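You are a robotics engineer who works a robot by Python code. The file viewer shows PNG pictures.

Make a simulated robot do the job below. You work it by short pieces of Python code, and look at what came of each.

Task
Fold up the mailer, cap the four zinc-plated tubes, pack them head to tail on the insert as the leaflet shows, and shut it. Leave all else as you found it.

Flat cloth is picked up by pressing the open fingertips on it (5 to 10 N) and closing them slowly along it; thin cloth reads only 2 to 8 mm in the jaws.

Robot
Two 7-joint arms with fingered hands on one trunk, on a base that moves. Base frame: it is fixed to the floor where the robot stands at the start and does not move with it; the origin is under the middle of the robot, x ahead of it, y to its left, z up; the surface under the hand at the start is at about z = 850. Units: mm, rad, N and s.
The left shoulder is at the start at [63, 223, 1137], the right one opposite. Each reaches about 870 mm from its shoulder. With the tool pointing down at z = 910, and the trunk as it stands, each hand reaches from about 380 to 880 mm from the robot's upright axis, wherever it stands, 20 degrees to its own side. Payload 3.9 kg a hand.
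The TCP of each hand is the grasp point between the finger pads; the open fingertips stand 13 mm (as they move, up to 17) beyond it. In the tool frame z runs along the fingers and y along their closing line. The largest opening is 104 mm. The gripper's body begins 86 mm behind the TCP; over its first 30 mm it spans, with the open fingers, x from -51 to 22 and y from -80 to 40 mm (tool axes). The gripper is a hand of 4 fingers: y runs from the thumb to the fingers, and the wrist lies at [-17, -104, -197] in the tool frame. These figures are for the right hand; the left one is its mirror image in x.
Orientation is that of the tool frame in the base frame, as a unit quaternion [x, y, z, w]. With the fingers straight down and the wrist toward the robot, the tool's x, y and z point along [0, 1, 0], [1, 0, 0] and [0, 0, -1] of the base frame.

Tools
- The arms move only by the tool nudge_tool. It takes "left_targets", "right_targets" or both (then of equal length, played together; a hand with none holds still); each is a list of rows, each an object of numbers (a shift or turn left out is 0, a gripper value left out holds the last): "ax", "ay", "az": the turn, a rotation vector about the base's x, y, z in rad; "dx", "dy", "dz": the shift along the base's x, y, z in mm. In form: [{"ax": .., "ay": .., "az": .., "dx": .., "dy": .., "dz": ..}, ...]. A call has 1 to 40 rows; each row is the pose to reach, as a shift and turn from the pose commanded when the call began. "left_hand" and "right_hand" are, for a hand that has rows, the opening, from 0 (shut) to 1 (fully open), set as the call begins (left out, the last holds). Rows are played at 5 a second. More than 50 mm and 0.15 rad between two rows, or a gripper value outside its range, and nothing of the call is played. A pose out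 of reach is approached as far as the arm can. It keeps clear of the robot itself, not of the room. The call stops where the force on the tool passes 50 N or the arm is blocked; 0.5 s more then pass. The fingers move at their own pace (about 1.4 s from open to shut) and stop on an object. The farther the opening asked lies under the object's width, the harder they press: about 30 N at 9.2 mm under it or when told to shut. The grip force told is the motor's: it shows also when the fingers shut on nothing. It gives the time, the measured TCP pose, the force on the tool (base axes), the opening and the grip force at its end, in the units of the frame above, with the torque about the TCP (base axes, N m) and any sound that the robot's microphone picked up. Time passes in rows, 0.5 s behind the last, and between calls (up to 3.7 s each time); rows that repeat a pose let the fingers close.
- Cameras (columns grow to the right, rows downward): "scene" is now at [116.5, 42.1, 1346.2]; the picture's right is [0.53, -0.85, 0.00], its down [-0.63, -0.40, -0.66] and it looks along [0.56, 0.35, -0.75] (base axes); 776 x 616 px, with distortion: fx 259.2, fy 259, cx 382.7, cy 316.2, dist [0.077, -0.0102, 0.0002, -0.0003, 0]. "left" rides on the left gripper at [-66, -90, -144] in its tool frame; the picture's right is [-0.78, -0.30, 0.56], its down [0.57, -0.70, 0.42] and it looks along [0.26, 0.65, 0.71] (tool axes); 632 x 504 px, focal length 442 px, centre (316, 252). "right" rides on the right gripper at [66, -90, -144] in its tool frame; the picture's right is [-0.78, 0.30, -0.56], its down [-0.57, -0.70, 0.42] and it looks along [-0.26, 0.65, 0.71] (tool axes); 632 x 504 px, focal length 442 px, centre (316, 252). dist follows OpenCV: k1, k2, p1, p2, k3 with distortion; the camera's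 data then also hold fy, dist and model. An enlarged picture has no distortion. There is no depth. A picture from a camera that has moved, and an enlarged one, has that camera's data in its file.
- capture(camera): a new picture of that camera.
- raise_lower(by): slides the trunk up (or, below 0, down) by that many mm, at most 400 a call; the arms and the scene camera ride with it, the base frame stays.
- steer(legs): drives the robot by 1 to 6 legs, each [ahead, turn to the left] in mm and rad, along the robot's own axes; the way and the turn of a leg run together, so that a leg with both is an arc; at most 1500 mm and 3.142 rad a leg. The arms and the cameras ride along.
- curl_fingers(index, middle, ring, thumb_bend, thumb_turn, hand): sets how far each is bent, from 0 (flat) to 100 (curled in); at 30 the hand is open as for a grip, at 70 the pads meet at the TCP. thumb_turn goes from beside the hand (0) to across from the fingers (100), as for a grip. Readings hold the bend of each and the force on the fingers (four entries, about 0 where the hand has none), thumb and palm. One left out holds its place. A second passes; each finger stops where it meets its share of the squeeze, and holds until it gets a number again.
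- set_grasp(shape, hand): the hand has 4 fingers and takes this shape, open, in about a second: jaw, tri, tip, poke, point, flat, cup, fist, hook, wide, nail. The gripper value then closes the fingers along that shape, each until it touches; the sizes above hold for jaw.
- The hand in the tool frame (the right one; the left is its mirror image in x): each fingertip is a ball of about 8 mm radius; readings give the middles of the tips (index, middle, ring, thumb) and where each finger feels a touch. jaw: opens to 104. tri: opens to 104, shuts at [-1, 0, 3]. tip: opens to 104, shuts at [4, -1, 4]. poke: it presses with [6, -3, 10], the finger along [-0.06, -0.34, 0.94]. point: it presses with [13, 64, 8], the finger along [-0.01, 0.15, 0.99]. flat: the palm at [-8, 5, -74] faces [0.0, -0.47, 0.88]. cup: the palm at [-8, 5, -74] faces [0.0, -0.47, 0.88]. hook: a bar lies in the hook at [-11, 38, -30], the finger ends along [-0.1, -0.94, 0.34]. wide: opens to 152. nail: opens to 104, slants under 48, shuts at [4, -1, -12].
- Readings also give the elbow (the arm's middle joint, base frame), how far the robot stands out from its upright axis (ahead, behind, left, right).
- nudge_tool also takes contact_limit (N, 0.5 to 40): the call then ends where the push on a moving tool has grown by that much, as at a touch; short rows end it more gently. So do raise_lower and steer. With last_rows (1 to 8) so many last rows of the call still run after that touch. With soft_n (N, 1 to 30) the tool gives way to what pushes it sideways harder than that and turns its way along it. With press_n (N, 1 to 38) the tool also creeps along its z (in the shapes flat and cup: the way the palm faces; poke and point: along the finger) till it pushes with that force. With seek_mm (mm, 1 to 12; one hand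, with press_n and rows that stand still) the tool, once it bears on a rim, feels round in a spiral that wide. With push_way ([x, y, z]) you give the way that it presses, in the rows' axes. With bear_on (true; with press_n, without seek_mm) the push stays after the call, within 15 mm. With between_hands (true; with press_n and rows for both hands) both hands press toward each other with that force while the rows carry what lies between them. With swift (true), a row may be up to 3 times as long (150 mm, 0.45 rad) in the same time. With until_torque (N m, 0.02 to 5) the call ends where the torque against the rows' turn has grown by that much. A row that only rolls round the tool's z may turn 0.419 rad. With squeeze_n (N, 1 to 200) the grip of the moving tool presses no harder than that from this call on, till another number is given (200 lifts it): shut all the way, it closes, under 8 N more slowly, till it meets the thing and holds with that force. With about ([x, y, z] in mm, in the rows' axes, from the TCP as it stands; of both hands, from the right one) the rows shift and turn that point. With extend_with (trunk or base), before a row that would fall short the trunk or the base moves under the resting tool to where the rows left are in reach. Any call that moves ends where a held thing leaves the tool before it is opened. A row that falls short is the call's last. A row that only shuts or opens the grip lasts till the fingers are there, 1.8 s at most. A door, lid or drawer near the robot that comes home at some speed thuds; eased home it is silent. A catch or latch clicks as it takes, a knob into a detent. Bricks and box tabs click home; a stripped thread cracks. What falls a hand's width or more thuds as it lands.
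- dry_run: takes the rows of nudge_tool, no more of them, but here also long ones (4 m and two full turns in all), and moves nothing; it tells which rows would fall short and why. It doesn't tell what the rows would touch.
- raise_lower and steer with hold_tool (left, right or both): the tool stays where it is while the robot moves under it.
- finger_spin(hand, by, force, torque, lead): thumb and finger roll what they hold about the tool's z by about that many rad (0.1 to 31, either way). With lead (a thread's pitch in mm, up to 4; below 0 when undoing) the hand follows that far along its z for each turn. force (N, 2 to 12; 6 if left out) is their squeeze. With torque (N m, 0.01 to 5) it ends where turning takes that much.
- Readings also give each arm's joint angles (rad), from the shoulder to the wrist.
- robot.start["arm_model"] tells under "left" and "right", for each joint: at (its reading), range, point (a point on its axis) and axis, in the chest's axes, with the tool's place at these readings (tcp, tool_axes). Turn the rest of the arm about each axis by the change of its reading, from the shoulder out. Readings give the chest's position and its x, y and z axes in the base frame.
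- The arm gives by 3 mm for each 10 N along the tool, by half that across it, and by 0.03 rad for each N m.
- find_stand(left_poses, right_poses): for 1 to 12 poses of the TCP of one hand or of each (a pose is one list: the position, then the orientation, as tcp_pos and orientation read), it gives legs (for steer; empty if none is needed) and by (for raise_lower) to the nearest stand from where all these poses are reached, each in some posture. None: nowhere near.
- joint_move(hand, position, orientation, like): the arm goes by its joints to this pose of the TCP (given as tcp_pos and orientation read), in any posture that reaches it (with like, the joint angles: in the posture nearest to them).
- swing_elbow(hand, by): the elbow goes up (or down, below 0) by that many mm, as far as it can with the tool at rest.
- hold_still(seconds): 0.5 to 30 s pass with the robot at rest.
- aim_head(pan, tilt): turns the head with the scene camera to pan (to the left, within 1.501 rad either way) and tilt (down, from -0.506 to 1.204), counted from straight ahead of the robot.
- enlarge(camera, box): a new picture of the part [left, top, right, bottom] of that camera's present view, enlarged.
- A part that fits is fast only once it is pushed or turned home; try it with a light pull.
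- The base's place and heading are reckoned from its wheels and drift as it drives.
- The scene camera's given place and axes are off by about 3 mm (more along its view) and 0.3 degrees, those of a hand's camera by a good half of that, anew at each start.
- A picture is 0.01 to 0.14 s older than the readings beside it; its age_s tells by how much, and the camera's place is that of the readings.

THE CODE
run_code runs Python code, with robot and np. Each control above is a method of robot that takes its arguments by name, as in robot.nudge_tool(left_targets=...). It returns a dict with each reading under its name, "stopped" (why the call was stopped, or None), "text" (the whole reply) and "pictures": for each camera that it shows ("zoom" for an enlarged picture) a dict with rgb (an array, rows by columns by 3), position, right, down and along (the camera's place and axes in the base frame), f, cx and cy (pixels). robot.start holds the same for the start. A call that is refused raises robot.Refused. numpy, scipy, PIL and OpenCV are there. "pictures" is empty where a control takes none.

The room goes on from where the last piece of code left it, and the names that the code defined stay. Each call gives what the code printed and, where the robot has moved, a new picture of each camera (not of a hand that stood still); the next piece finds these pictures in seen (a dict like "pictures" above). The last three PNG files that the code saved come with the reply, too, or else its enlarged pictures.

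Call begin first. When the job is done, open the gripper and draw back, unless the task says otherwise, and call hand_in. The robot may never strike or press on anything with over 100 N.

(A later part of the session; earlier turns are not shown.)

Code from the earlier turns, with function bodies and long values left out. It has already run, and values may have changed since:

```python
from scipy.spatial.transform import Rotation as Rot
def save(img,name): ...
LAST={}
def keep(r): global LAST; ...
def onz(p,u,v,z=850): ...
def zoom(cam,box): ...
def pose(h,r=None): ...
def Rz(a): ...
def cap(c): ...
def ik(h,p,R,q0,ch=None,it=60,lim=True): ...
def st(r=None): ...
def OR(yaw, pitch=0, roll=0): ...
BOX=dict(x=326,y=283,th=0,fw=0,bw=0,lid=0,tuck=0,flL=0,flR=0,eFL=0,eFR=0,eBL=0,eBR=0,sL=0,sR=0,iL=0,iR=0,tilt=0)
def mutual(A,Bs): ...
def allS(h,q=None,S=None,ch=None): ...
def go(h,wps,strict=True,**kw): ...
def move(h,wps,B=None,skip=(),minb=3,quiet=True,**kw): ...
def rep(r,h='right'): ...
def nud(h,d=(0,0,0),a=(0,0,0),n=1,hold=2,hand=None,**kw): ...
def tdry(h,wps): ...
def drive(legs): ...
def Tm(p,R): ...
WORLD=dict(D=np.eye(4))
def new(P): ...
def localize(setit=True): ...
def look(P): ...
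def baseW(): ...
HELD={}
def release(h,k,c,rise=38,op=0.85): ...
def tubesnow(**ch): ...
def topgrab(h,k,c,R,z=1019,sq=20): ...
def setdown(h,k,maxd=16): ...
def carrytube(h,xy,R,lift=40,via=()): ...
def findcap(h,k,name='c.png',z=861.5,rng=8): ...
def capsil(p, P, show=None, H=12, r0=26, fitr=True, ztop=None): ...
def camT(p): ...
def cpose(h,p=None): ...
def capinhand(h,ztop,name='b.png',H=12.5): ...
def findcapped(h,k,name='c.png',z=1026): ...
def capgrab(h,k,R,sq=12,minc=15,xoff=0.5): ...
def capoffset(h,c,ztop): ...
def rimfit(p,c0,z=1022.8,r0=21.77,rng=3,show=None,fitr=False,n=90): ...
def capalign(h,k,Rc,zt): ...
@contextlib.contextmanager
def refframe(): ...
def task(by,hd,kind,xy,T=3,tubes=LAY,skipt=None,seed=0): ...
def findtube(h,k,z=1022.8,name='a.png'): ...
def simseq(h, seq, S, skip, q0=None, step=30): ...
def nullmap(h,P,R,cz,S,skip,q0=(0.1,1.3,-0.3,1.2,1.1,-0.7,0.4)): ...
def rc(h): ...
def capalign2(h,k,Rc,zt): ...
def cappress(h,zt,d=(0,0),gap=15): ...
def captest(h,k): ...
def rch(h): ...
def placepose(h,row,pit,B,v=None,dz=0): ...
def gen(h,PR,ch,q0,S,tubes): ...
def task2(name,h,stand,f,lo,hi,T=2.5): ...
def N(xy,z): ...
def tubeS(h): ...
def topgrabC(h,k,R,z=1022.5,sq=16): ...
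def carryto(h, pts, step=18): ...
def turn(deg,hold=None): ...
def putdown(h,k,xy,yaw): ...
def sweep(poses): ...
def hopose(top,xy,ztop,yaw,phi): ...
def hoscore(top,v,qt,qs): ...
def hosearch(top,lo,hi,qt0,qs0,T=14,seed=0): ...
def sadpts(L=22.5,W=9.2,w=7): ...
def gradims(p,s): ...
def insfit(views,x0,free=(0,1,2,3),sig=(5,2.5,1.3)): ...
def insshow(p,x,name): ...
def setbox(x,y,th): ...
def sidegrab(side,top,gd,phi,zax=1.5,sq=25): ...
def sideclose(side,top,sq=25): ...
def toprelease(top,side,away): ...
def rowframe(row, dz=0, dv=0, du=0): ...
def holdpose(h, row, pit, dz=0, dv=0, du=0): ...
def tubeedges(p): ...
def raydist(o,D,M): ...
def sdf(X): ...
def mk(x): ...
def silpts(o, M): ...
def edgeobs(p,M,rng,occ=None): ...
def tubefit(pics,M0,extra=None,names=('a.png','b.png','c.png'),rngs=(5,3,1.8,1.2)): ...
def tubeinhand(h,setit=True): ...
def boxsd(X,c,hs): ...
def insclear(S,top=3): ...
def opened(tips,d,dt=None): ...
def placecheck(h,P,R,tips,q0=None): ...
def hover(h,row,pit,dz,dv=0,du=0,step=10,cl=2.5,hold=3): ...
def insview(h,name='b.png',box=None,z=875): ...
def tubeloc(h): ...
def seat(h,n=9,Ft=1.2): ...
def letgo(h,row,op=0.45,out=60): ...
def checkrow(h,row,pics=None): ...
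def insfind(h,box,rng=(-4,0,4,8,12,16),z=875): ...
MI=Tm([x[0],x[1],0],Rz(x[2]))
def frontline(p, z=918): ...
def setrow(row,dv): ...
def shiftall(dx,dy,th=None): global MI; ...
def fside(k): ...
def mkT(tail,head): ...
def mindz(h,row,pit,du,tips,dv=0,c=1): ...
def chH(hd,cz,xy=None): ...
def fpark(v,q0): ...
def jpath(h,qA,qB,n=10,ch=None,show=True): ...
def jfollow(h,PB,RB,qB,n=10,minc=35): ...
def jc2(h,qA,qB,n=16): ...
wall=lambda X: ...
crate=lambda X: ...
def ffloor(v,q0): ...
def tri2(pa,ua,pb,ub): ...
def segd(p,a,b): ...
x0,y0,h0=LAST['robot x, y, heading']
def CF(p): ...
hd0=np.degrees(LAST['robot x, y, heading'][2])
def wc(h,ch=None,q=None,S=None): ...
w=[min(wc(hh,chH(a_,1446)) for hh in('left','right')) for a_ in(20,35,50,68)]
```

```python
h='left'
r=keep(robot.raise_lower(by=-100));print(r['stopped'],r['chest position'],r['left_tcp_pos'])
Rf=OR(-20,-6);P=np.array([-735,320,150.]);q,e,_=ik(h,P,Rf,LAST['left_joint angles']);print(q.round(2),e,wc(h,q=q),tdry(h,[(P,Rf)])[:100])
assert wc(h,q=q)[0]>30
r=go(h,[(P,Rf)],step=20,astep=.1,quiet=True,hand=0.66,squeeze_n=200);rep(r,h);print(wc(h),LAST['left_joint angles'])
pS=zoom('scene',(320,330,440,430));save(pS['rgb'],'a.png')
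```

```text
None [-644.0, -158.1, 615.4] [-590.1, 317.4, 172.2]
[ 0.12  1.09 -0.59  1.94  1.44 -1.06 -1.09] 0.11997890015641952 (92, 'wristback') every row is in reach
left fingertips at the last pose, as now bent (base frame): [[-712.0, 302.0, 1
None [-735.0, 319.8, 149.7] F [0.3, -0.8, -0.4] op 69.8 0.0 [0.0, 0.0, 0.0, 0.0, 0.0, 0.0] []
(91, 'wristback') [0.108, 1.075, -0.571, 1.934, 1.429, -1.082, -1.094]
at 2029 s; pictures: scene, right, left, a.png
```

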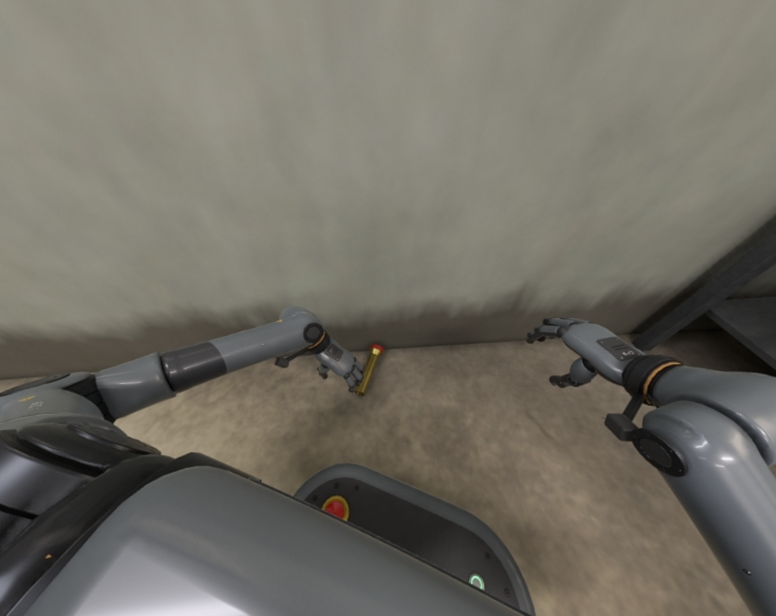

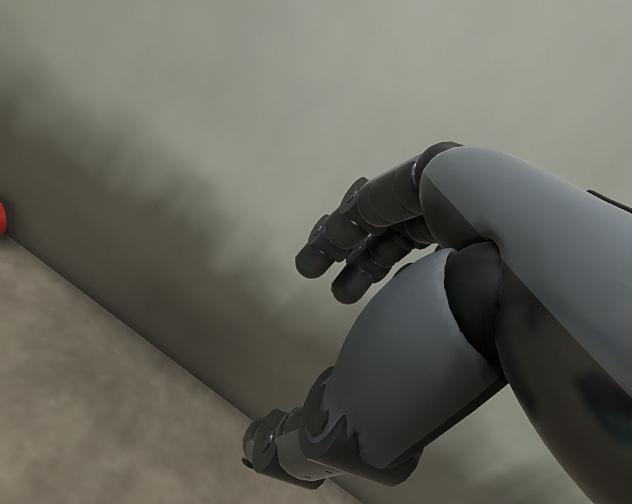

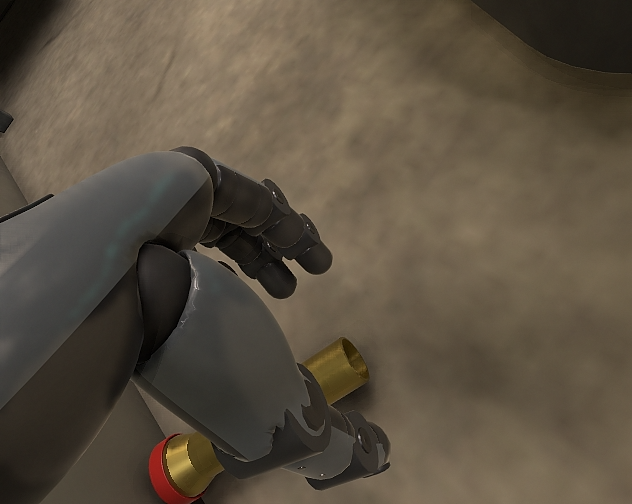

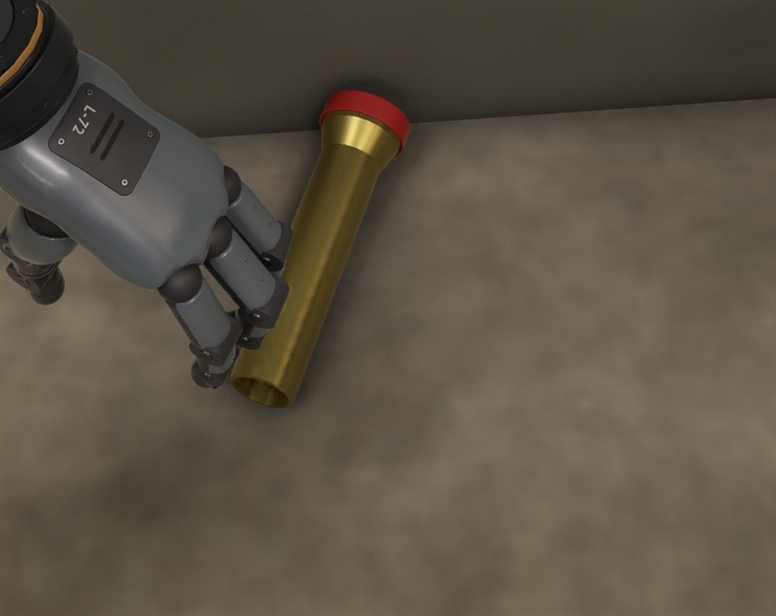

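```python
tl=onz(pS,263,392,18);hd_=onz(pS,368,112,26);print(tl,hd_,np.linalg.norm(tl-hd_),'wall',onz(pS,200,137,0),onz(pS,775,98,0))
pl=cap(h);tl2=onz(pl,355,359,18);print('tail by hand cam',tl2)
def mkW(tail,head):
    a=np.array(head,float)-tail;a/=np.linalg.norm(a);x=np.cross(np.cross(a,[0,0,1.]),a);x/=np.linalg.norm(x);return Tm(np.array(tail,float),Rot.from_matrix(np.c_[x,np.cross(a,x),a]))
onfloor=lambda M:np.r_[(M[2,3]-18)*1.5,((M@[0,0,175,1])[2]-26.5)*1.5]
MF=tubefit([pl],mkW(tl2,hd_+tl2-tl),onfloor,rngs=(8,5,3,1.8,1.2));print(MF[:3,3].round(1),(MF@[0,0,175,1]).round(1))
```

```text
[-693.45482493  343.55521308   18.        ] [-637.58175313  514.71809727   26.        ] 180.22911272780095 wall [-739.76574867  516.06017984    0.        ] [-386.73059661  538.60002989    0.        ]
tail by hand cam [-686.07206155  341.7260481    18.        ]
fit change [ 0.4 -0.6  0.   1.8  0.4] n [37] inl 27
[-685.   341.4   18. ] [-633.8  508.6   26.5    1. ]
at 2029 s; pictures: a.png
```

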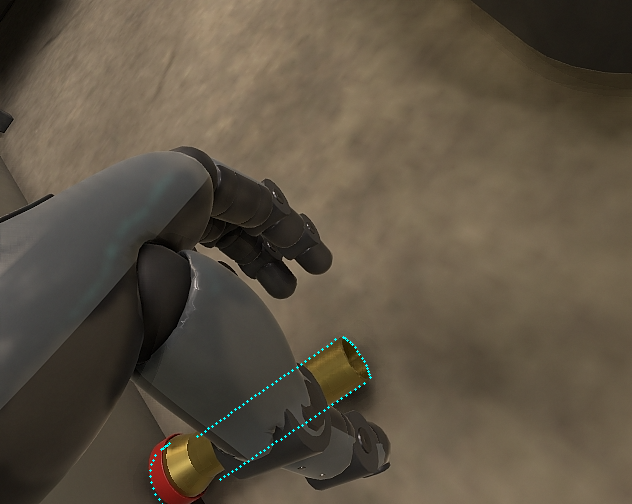

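```python
wall=lambda X:(516+.06*(X[...,0]+740)-X[...,1])
def floorpose(M,s,pit=-4,zax=1.,up=0):
    a=M[:3,2];yaw=np.degrees(np.arctan2(-a[0],a[1]));R0=OR(yaw,pit);b=R0.apply([1,0,0]);w=np.cross(b,a);R=Rot.from_rotvec(w/np.linalg.norm(w)*np.arctan2(np.linalg.norm(w),b@a))*R0
    return (M@[0,0,s,1])[:3]-R.apply([0,-1,zax])+[0,0,up],R
def fgo(P,R,cl=None,minw=25,**kw):
    q,e,_=ik(h,P,R,LAST['left_joint angles']);w=wc(h,q=q);assert e<2 and w[0]>minw,(e,w);t=tdry(h,[(P,R)]);assert 'every row' in t,t
    if cl:kw['contact_limit']=cl
    r=go(h,[(P,R)],quiet=True,**kw);rep(r,h);print('   wall',wc(h),np.round(LAST['left_joint angles'],2),LAST['chest position']);assert not r['stopped'];return r
P,R=floorpose(MF,35,up=55);fgo(P,R,step=15,hold=3,hand=0.58)
pl=cap(h);MF=tubefit([pl],MF,onfloor);print(MF[:3,3].round(1),(MF@[0,0,175,1]).round(1))
```

```text
None [-674.0, 374.5, 73.8] F [-0.7, -0.2, 0.7] op 62.3 0.0 [0.0, 0.0, 0.1, 0.0, 0.1, 0.0] []
   wall (56, 'wristback') [ 0.3   0.78 -0.7   1.53  1.34 -0.99 -1.2 ] [-644.0, -158.2, 615.4]
fit change [ 0.6  0.9 -0.5 -1.5  0.6] n [53] inl 37
[-685.7  341.1   17.9] [-632.   507.4   27.5    1. ]
at 2031 s; pictures: scene, left, a.png
```

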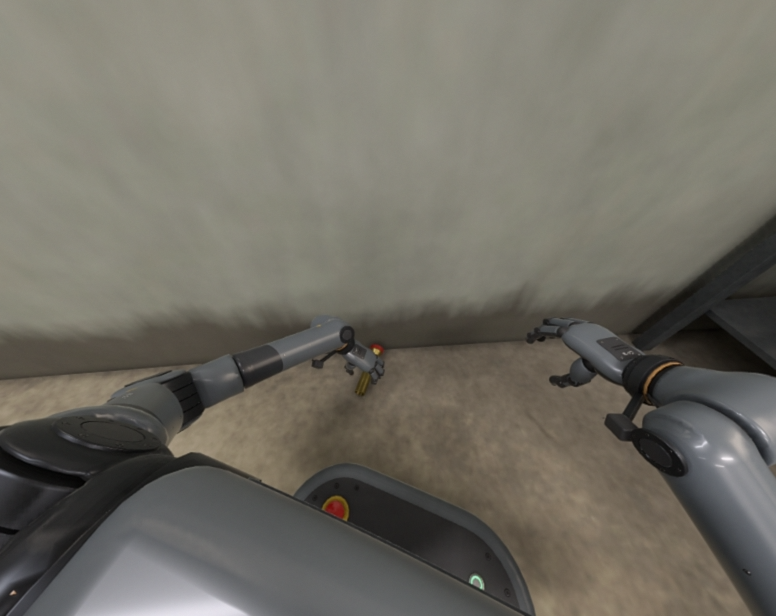

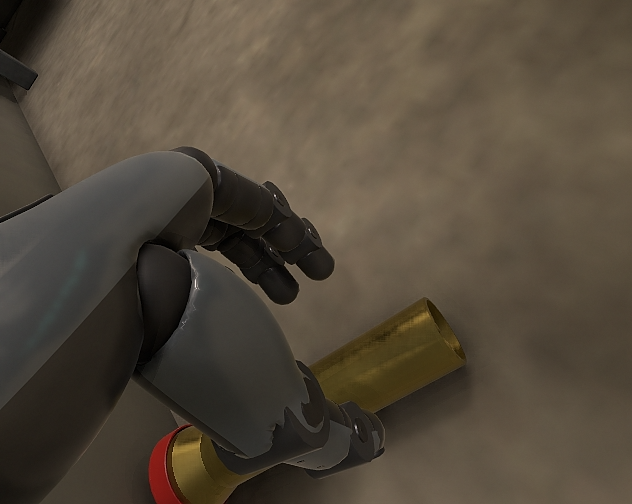

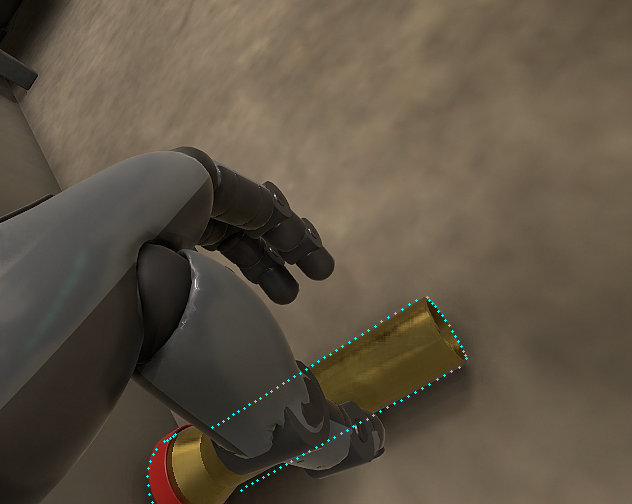

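```python
P,R=floorpose(MF,38,zax=1.5);fgo(P,R,cl=2.5,step=8,hold=3)
r=nud(h,hand=0.0,squeeze_n=10,hold=9);print(r.get('left_touch'),r['left_fingertips'],r['left_mean force'])
```

```text
None [-673.4, 377.4, 22.0] F [0.1, -0.4, 0.5] op 62.3 0.0 [0.1, 0.0, 0.0, 0.0, 0.0, 0.0] []
   wall (51, 'wristback') [ 0.34  0.67 -0.74  1.3   1.37 -0.94 -1.35] [-644.0, -158.2, 615.4]
None [-673.5, 377.2, 22.0] F [0.0, 0.1, 1.2] op 28.2 9.8 [6.0, 3.4, 1.5, 0.0, 10.3, 0.0] []
[[-8.1, 15.5, 3.5], [10.9, 15.0, 4.3], [31.9, 15.7, 1.6], [0.5, -19.9, 2.3]] [[-8.6, 19.4, 4.0], [10.7, 21.3, 4.6], [31.3, 21.8, -0.6], [0.0, -27.5, 2.5]] [0.12, -0.34, 0.06]
at 2037 s; pictures: scene, left
```

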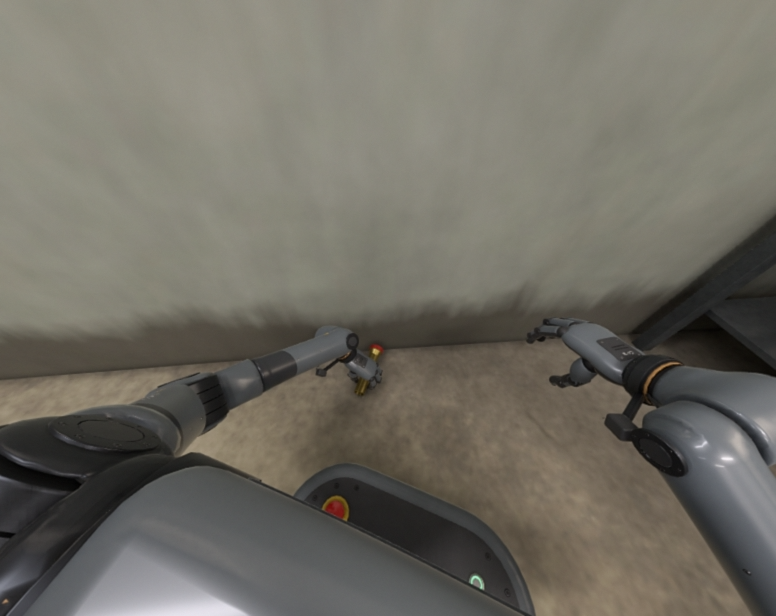

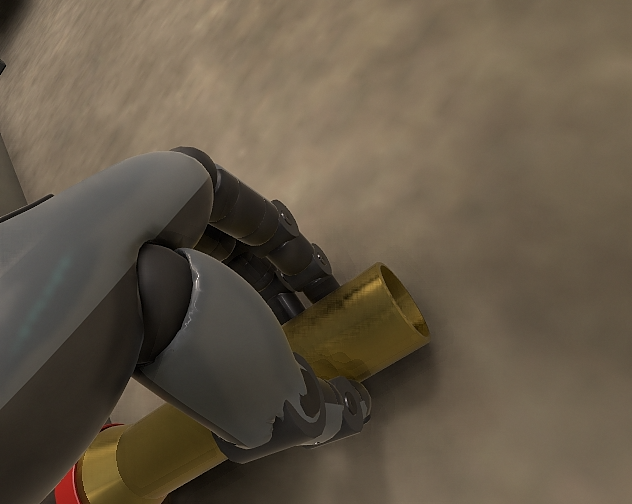

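```python
a2=np.r_[MF[:2,2]/np.linalg.norm(MF[:2,2]),0];p0,R0=pose(h);D=-a2*95
fgo(p0+[0,0,2]-a2*5,R0,step=3,hold=0);fgo(p0+D+[0,0,2],R0,cl=5,step=5,hold=1)
r=nud(h,(0,0,-2),hold=2);r=nud(h,hand=0.58,hold=6)
fgo(pose(h)[0]+[0,0,45],R0,step=8,hold=3)
M0=Tm(D,Rz(0))@MF;pl=cap(h);MF=tubefit([pl],M0,onfloor,rngs=(8,5,3,1.8,1.2));print(MF[:3,3].round(1),(MF@[0,0,175,1]).round(1))
```

```text
None [-674.9, 371.0, 23.4] F [0.4, 0.1, -1.3] op 28.3 10.4 [5.8, 3.0, 1.5, 0.1, 10.1, 0.0] []
   wall (56, 'wristback') [ 0.33  0.68 -0.73  1.33  1.36 -0.94 -1.34] [-644.0, -158.0, 615.4]
None [-701.5, 287.7, 25.5] F [0.3, 0.4, -2.2] op 28.3 9.7 [5.9, 2.8, 1.5, 0.1, 10.0, 0.0] []
   wall (139, 'wristback') [ 0.08  0.82 -0.74  1.67  1.24 -0.85 -1.2 ] [-644.1, -158.1, 615.4]
None [-703.2, 288.6, 23.1] F [0.3, 0.2, -2.3] op 28.3 9.8 [5.9, 2.9, 1.7, 0.0, 10.1, 0.0] []
None [-703.1, 288.6, 23.0] F [0.5, -1.0, 0.5] op 61.2 0.2 [0.0, 0.1, 0.0, 0.0, 0.0, 0.1] []
None [-701.2, 288.6, 68.2] F [-0.5, 0.0, -0.6] op 61.2 0.0 [0.0, 0.0, 0.1, 0.0, 0.1, 0.1] []
   wall (139, 'wristback') [ 0.05  0.9  -0.69  1.82  1.23 -0.9  -1.11] [-644.1, -158.2, 615.4]
fit change [-4.8 -6.3  6.8  0.5  1.3] n [58] inl 48
[-718.3  259.3   12.3] [-665.4  425.7   24.1    1. ]
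at 2047 s; pictures: scene, left, a.png
```

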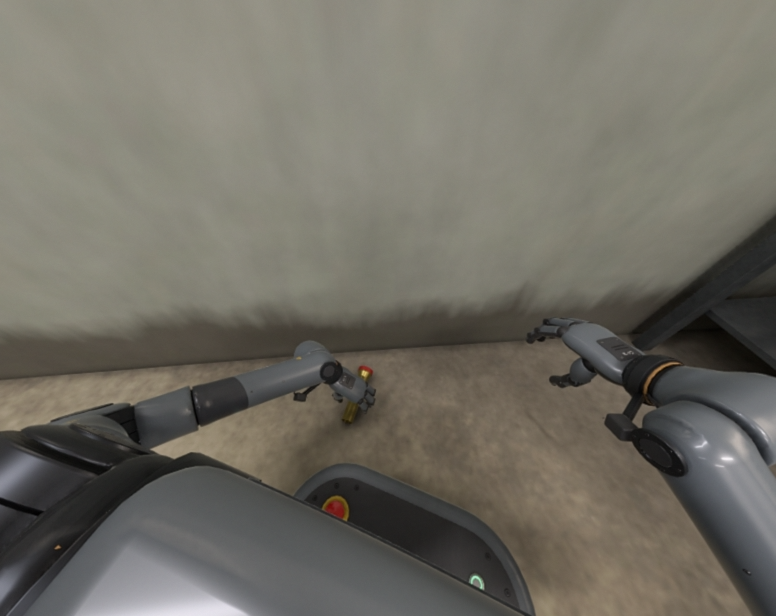

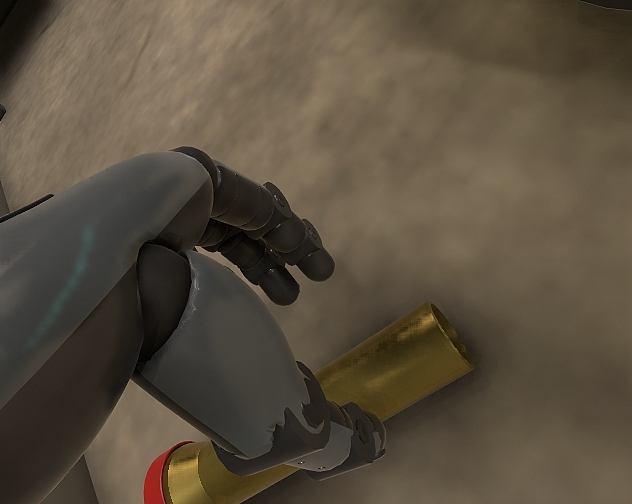

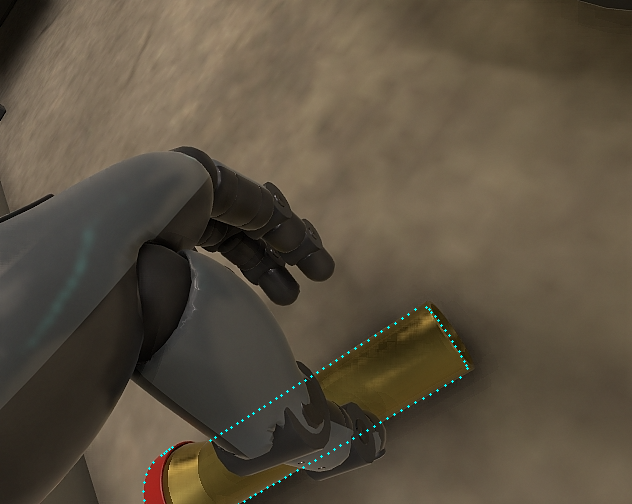

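```python
tl=onz(pl,451,337,18);print(tl);MF=mkW(tl,tl+a2*174.8+[0,0,8.5])
onfloor=lambda M:np.repeat(np.r_[(M[2,3]-18)*.3,((M@[0,0,175,1])[2]-26.5)*.3],25)
MF=tubefit([pl],MF,onfloor,rngs=(3,1.8,1.2));print(MF[:3,3].round(1),(MF@[0,0,175,1]).round(1))
P,R=floorpose(MF,90,up=45);fgo(P,R,step=15,hold=3)
pl=cap(h);MF=tubefit([pl],MF,onfloor,rngs=(3,1.8,1.2));print(MF[:3,3].round(1),(MF@[0,0,175,1]).round(1))
```

```text
[-722.70655274  256.80931604   18.        ]
fit change [ 0.1 -0.1 -0.8  2.2  0.1] n [50] inl 79
[-721.   255.5   18. ] [-671.   423.    26.6    1. ]
None [-694.7, 341.6, 68.2] F [0.4, 0.0, 0.3] op 61.2 0.1 [0.0, 0.1, 0.0, 0.1, 0.0, 0.0] []
   wall (87, 'wristback') [ 0.19  0.84 -0.68  1.64  1.32 -0.96 -1.18] [-644.0, -158.2, 615.4]
fit change [-0.2  3.   0.8 -2.5  0. ] n [76] inl 103
[-720.2  256.1   17.7] [-665.9  422.3   26.4    1. ]
at 2049 s; pictures: scene, left, a.png
```

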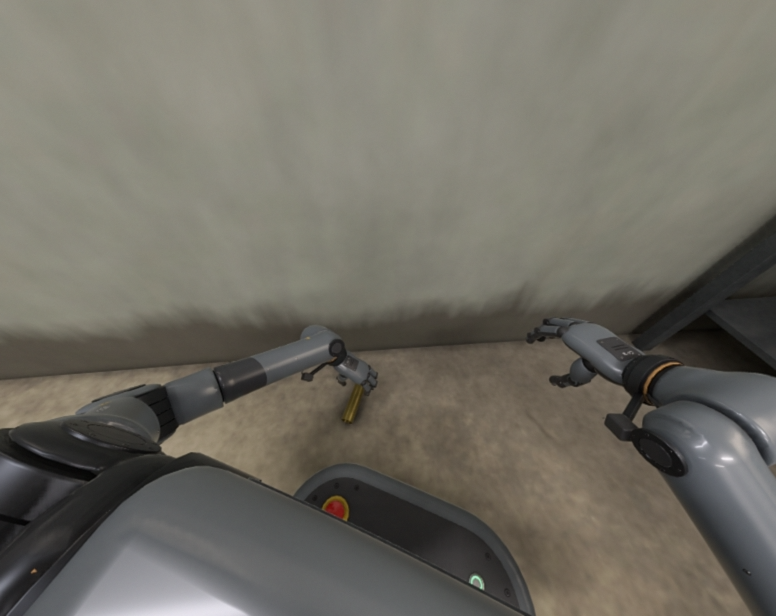

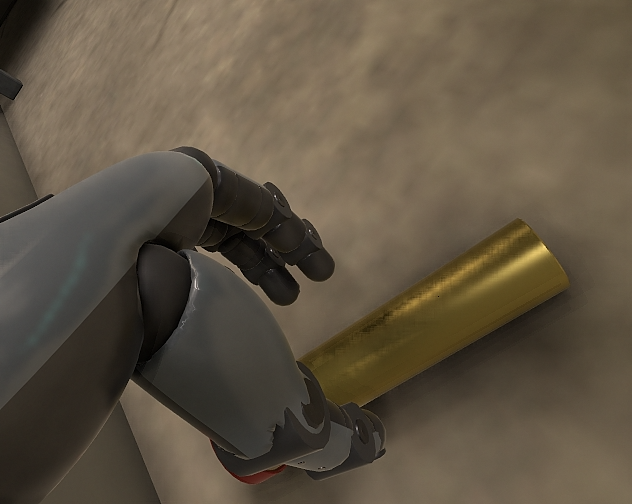

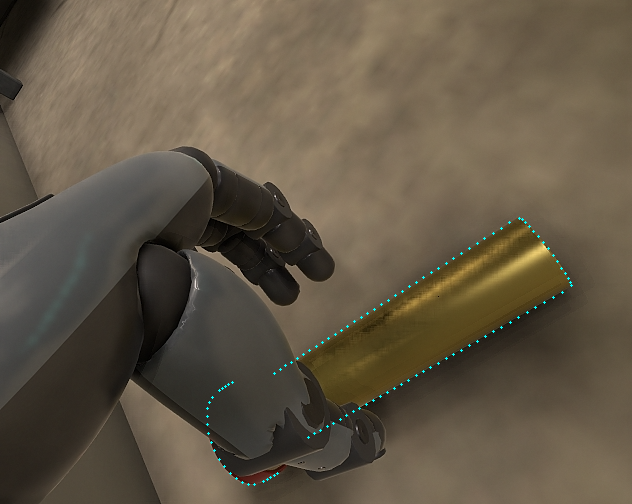

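```python
P,R=floorpose(MF,90,zax=-2,pit=-2);fgo(P,R,cl=2.5,step=8,hold=3)
r=nud(h,hand=0.0,squeeze_n=22,hold=9);print(r.get('left_touch'),r['left_fingertips'],r['left_mean force'],r['left_torque'])
HELD[h]=dict(k='B',T=np.linalg.inv(Tm(*cpose(h)))@MF);print(HELD[h]['T'][:3,3].round(1))
r=nud(h,(0,0,12),n=3,hold=5);print(r.get('left_touch'),r['left_mean force'],pose(h)[1].inv().apply(r['left_torque']).round(3))
T=tubeinhand(h)
r=keep(robot.hold_still(seconds=15));print(r.get('left_touch'),r['left_opening'],pose(h)[1].inv().apply(r['left_torque']).round(3));T=tubeinhand(h)
```

```text
None [-691.4, 340.6, 20.7] F [0.5, -0.9, 0.2] op 61.2 0.0 [0.0, 0.1, 0.0, 0.0, 0.0, 0.0] []
   wall (82, 'wristback') [ 0.22  0.73 -0.71  1.44  1.39 -0.92 -1.37] [-644.0, -158.2, 615.4]
None [-691.3, 340.3, 20.6] F [0.9, -0.5, 0.2] op 23.9 21.8 [11.3, 5.5, 4.2, 0.1, 21.3, 0.1] []
[[-9.3, 14.0, 1.8], [11.6, 13.1, 1.8], [30.8, 13.5, 0.2], [0.6, -19.5, 2.3]] [[-6.8, 18.6, 3.6], [10.9, 18.8, 3.8], [31.1, 19.7, -0.8], [0.4, -25.8, 3.5]] [0.04, -0.07, 0.0] [-0.01, 0.02, -0.01]
[-89.   -1.8  -2.6]
None [-690.7, 339.9, 31.8] F [0.0, -1.0, -2.4] op 23.9 22.5 [11.1, 5.5, 4.4, 0.1, 21.5, 0.0] []
[[-8.8, 14.2, 2.4], [11.2, 13.3, 1.9], [30.7, 12.6, -0.4], [0.4, -19.8, 2.0]] [-0.01, 0.03, -2.88] [-0.039 -0.019  0.019]
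fit change [-0.1 -1.6 -0.8  4.7  1.5] n [75] inl 97
tube in hand: tail [-89.7   1.1  -1.1] head [85.1 -7.3 -3.6]
[[-8.9, 14.1, 2.0], [11.2, 13.3, 2.4], [31.5, 13.5, -1.7], [0.2, -20.1, 0.7]] 23.6 [-0.018 -0.015  0.04 ]
fit change [ 0.3  0.3 -0.  -0.9  2. ] n [75] inl 98
tube in hand: tail [-89.7   0.7   0.5] head [85.1 -6.3 -5.5]
at 2073 s; pictures: scene, left, a.png
```

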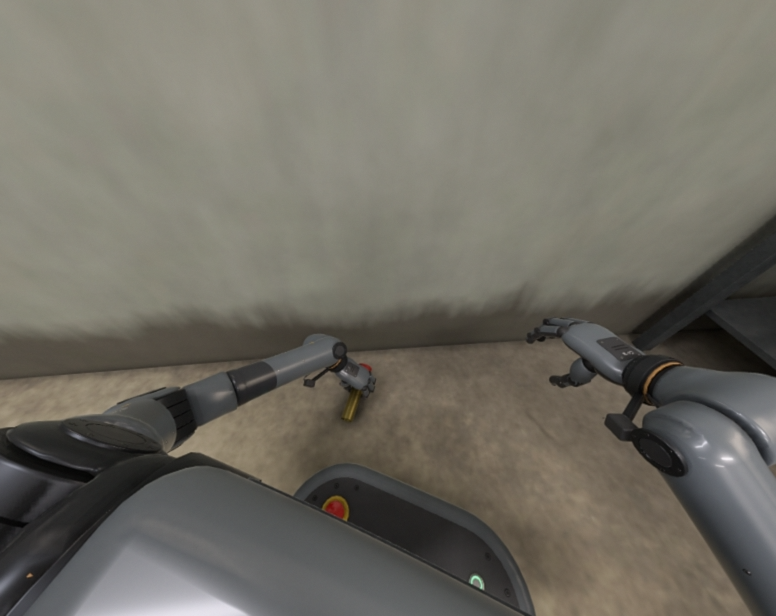

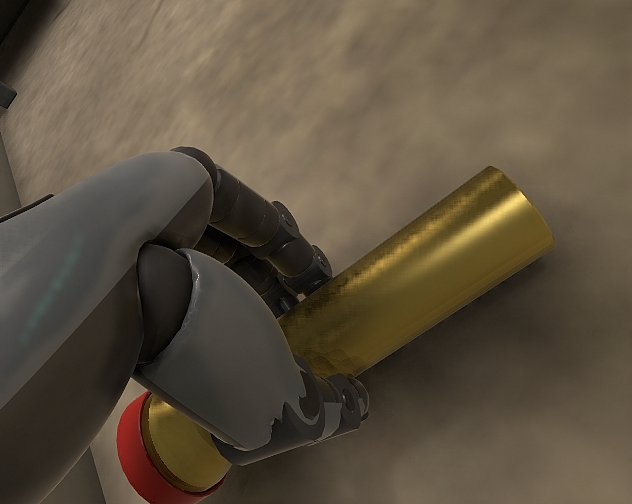

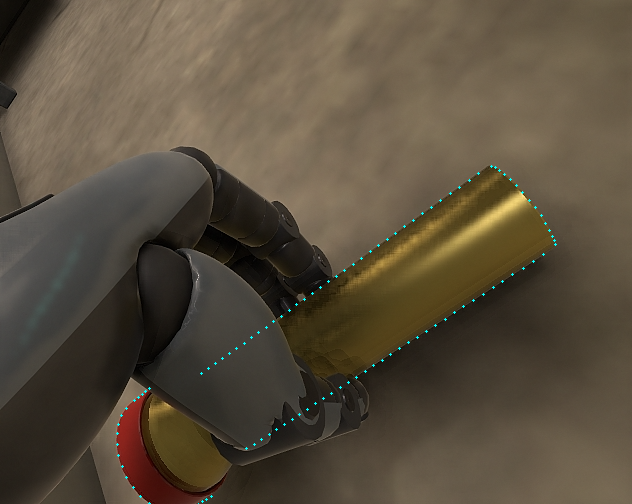

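```python
fgo(np.array([-660,320,120.]),OR(-15,0),step=15,hold=0)
fgo(np.array([-620,320,200.]),OR(5,0),step=20,astep=.08,hold=0)
for by in(400,400):
    r=keep(robot.raise_lower(by=by));print(r['stopped'],r['chest position'],r['left_tcp_pos'],r['left_touch']);assert not r['stopped']
T=tubeinhand(h);print(wc(h),wc('right'))
```

```text
None [-660.6, 319.6, 119.6] F [-0.4, -0.8, -1.9] op 23.6 22.6 [11.1, 5.6, 3.2, 0.0, 20.4, 0.0] []
   wall (96, 'wristback') [ 0.17  0.87 -0.63  1.81  1.35 -1.01 -1.03] [-644.1, -158.0, 615.4]
None [-620.0, 322.0, 199.3] F [-0.1, -0.4, -3.3] op 23.2 22.5 [11.3, 6.2, 2.7, 0.1, 20.9, 0.0] []
   wall (139, 'wrist') [ 0.11  0.88 -0.57  2.09  1.01 -0.99 -0.4 ] [-644.0, -158.0, 615.4]
None [-644.3, -156.7, 1015.4] [-620.8, 321.6, 599.9] [[-9.2, 14.5, 2.2], [10.9, 13.6, 2.1], [31.5, 14.7, -1.0], [-0.3, -20.2, 1.0]]
None [-645.3, -157.0, 1412.4] [-621.7, 321.4, 1000.7] [[-8.5, 13.7, 1.8], [11.2, 14.3, 2.1], [31.1, 13.9, -1.0], [0.0, -19.7, 1.1]]
fit change [-0.   0.7 -0.2  0.5  0.9] n [71] inl 87
tube in hand: tail [-89.8   1.8   1.3] head [84.9 -6.  -6.2]
(139, 'wrist') (258, 'ringD')
at 2088 s; pictures: scene, right, left, a.png
```

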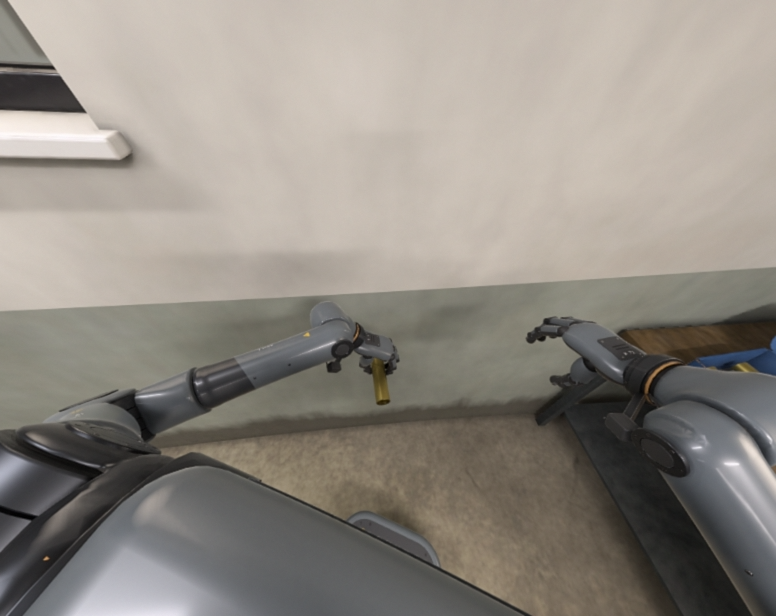

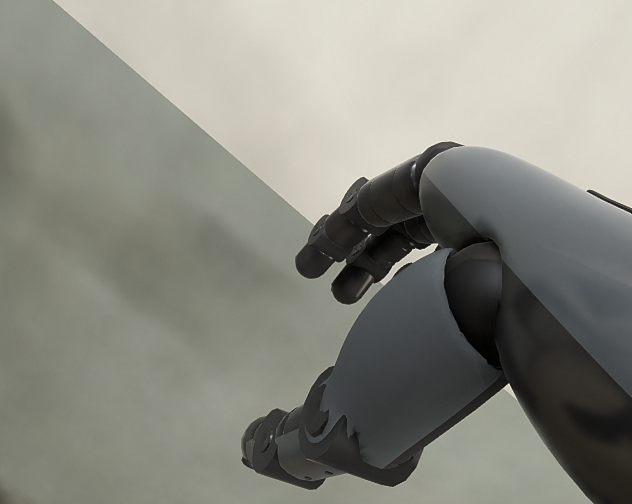

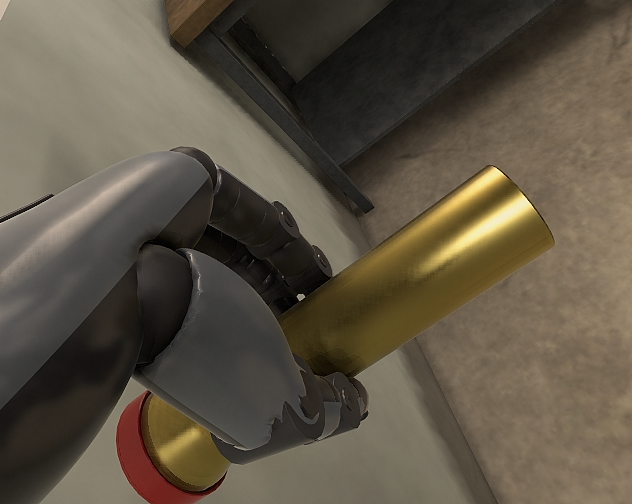

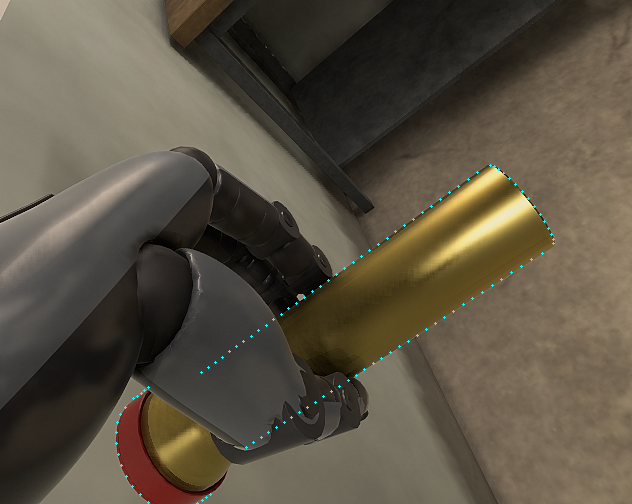

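```python
r=keep(robot.raise_lower(by=30));keep(robot.aim_head(pan=0.0,tilt=0.75))
x0,y0,h0=LAST['robot x, y, heading'];TGT=np.array([-45,-45.]);hd1=np.degrees(np.arctan2(TGT[1]-y0,TGT[0]-x0))
w=[min(wc('left',chH(a_,1446),S=tubeS('left')),wc('right',chH(a_,1446))) for a_ in(60,45,30,10)];print(w);assert min(w)[0]>50
turn(hd1-np.degrees(h0))
hd0=np.degrees(LAST['robot x, y, heading'][2])
fgo(CF([520,150,1100]),OR(hd0-38,4),step=20,astep=.08,hold=0)
fgo(CF([540,150,1170]),OR(hd0-15,6),step=20,astep=.08,hold=0)
drive([(380,0)]);print(LAST['left_touch'])
look(new([470,-240,980]));localize();print(baseW())
```

```text
[(119, 'held'), (152, 'wristback'), (159, 'elbow'), (158, 'elbow')]
turn [-643.4, -155.2, 0.174] None []
None [-155.4, 82.2, 1101.4] F [0.6, 0.7, -2.3] op 23.0 22.2 [10.1, 6.1, 3.6, 0.0, 20.3, 0.0] []
   wall (180, 'elbow') [ 0.15  0.78 -0.48  2.13  0.69 -1.06  0.13] [-643.6, -157.6, 1446.4]
None [-138.3, 84.7, 1169.5] F [0.1, 0.6, -2.7] op 23.0 22.3 [10.1, 6.1, 3.6, 0.0, 20.3, 0.0] []
   wall (204, 'elbow') [ 0.22  0.67 -0.47  2.21  0.36 -1.33  0.56] [-643.9, -157.7, 1446.4]
drive [-276.8, -97.5, 0.166] None []
[[-9.0, 14.3, 2.0], [11.2, 13.8, 1.8], [30.0, 13.6, -1.1], [-0.1, -20.1, 1.9]]
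localize: inliers 422 of 713 rms 1.5 shift [-2.8 -4.5 -0.1]
(np.float64(-269.9), np.float64(-95.3), np.float64(9.6))
at 2100 s; pictures: scene, right, left, 2189_zoom.png
```

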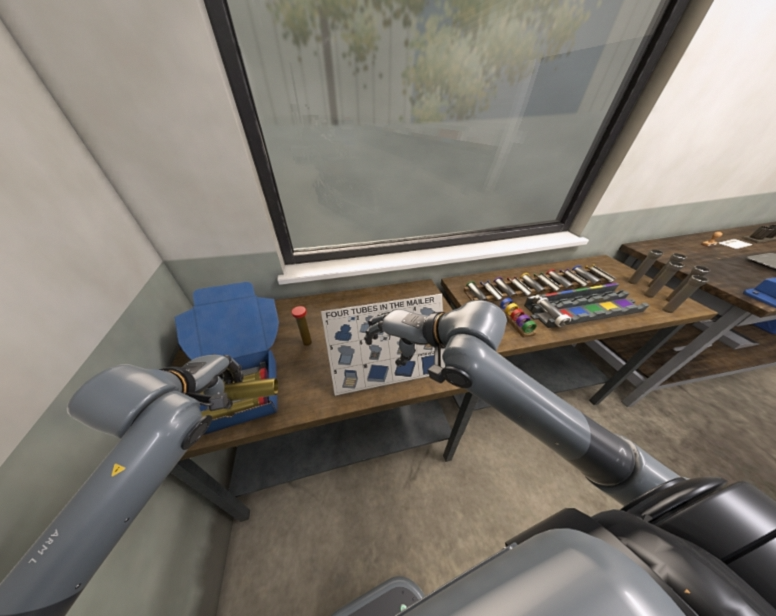

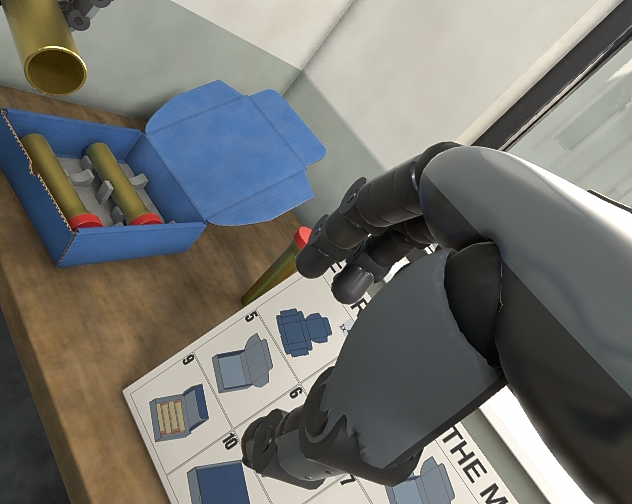

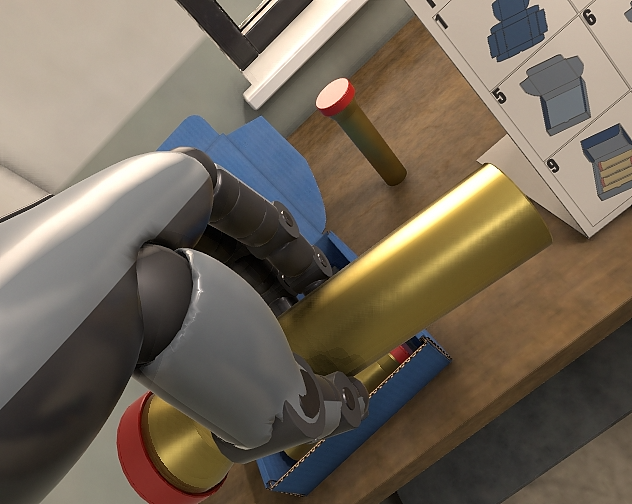

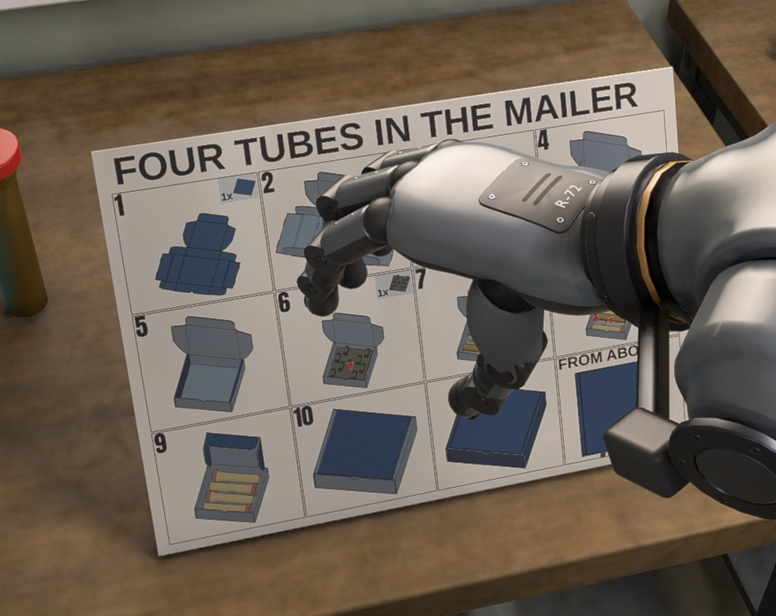

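```python
bx,by,bh=baseW();L=(-40-bx)/np.cos(np.radians(bh));yb=by+L*np.sin(np.radians(bh))
print(L,yb,sweep([(bx+(-40-bx)*f,by+(yb-by)*f,bh) for f in(.3,.6,1)]+[(-40,yb,14),(-40,yb,19)]))
MIref=WORLD['D']@MI if 'MIref' not in globals() else MIref
drive([(L,0),(0,np.radians(19-bh))])
look(new([470,-240,980]));localize();print(baseW(),BOX,LAST['left_touch'])
keep(robot.aim_head(pan=0.25,tilt=0.85));rc('left');rc('right')
```

```text
233.16523734015846 -56.41532559101925 (119, 'middleT-LEAF', 'right', 14)
drive [-49.4, -57.2, 0.331] None []
localize: inliers 309 of 548 rms 1.0 shift [-0.8 -0.1 -0.2]
(np.float64(-42.2), np.float64(-56.3), np.float64(19.2)) {'x': np.float64(451.8409895583142), 'y': np.float64(272.1417370574987), 'th': np.float64(7.499270822974465), 'fw': 90.2, 'bw': 89, 'lid': -48, 'tuck': 0, 'flL': 0, 'flR': 0, 'eFL': 90, 'eFR': 90, 'eBL': 90, 'eBR': 90, 'sL': 90, 'sR': 90, 'iL': 180, 'iR': 180, 'tilt': 0, 'ins': 1} [[-8.6, 14.7, 2.1], [11.6, 13.7, 2.1], [31.1, 14.1, -1.3], [1.4, -19.6, 1.4]]
   clear left (122, 'elbow-wall') [(122, 'elbow-WALL'), (240, 'thumbT-fw'), (256, 'ringT-iL')] elb [ -26.  361. 1223.] q [ 0.22  0.67 -0.47  2.21  0.36 -1.32  0.56]
   clear right (176, 'palm-leaf') [(118, 'middleT-LEAF'), (257, 'middleT-tubeD'), (340, 'middleT-flR')] elb [ 151. -440. 1242.] q [-0.12  0.8  -0.15  2.51  0.69 -1.03  0.2 ]
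at 2106 s; pictures: scene, right, left, 2194_zoom.png
```

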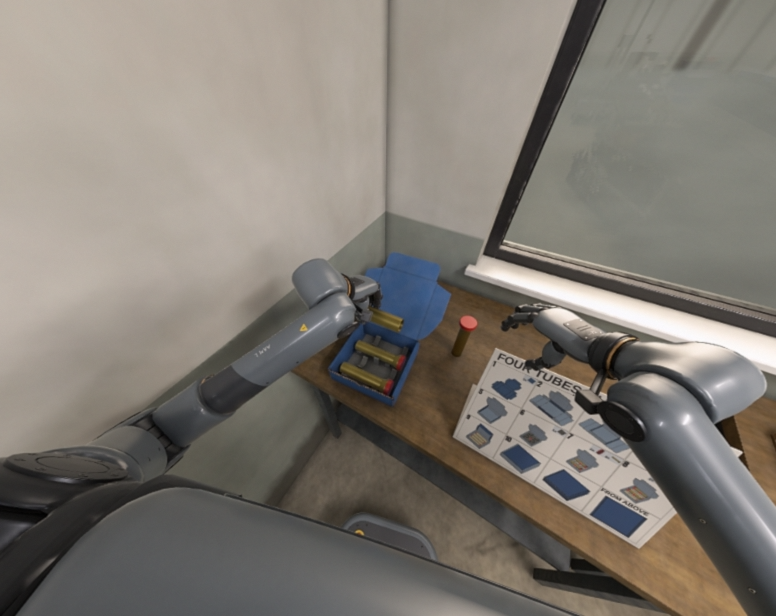

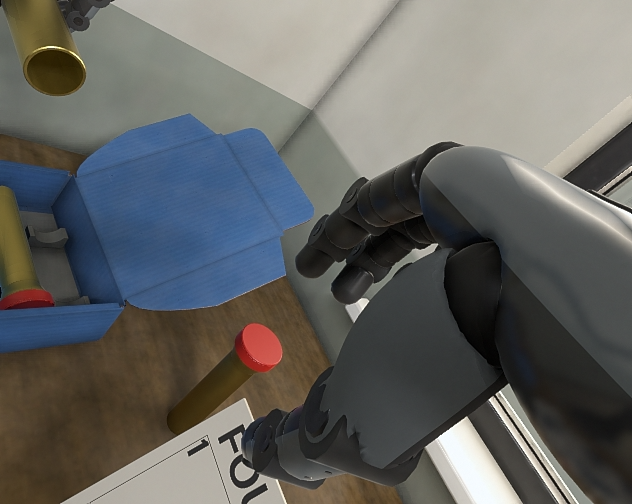

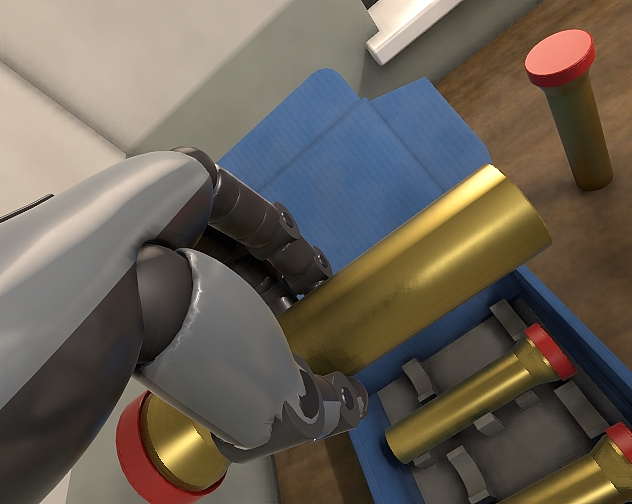

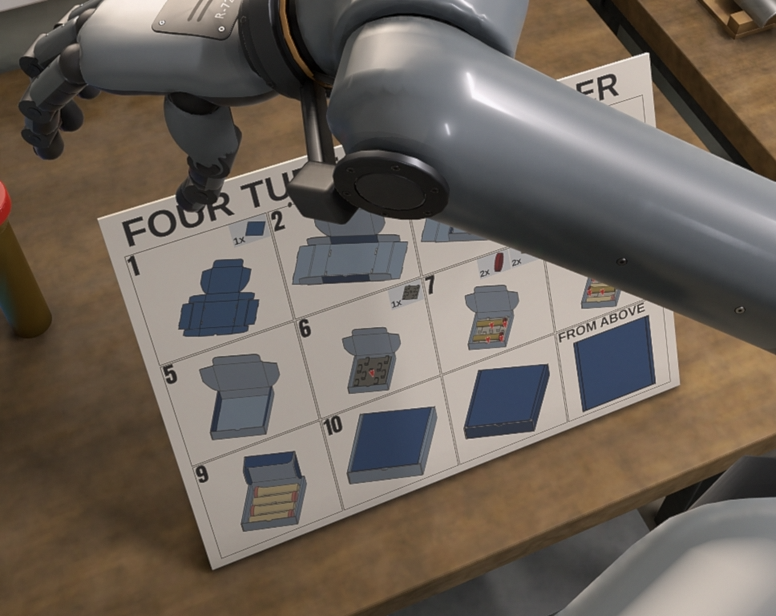

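```python
Bnow=dict(BOX);shiftall(-.7,-4.5,6.46);setbox(Bnow['x'],Bnow['y'],Bnow['th'])
T=tubeinhand(h)
P,R=holdpose(h,2,8,dz=110);r=move(h,[(P,R)],step=20,hold=3);rc(h)
x,p=insfind(h,(330,250,632,504),rng=(-6,-3,0,3,6,9))
```

```text
fit change [ 0.8 -0.1  0.7 -0.6 -2.3] n [69] inl 89
tube in hand: tail [-89.2   1.   -1.6] head [85.7 -5.7 -5.2]
left box (86, 'thumbT-fw') other (243, 'cam/indexD') room (126, 'elbow-wall') marg (0.34, 4) e0
   clear left (166, 'elbow-wall') [(85, 'thumbT-fw'), (95, 'ringT-iL'), (95, 'ringT-tL')] elb [ -49.  316. 1192.] q [ 0.09  0.53 -0.59  1.76  0.13 -0.8   0.54]
insert [([453.8, 274.6, 6.4], 104), ([454.4, 273.7, 7.2], 95), ([459.1, 275.8, 6.5], 89), ([453.2, 278.9, 6.5], 86), ([452.0, 274.4, 3.5], 83)]
at 2109 s; pictures: scene, left, a.png, b.png
```

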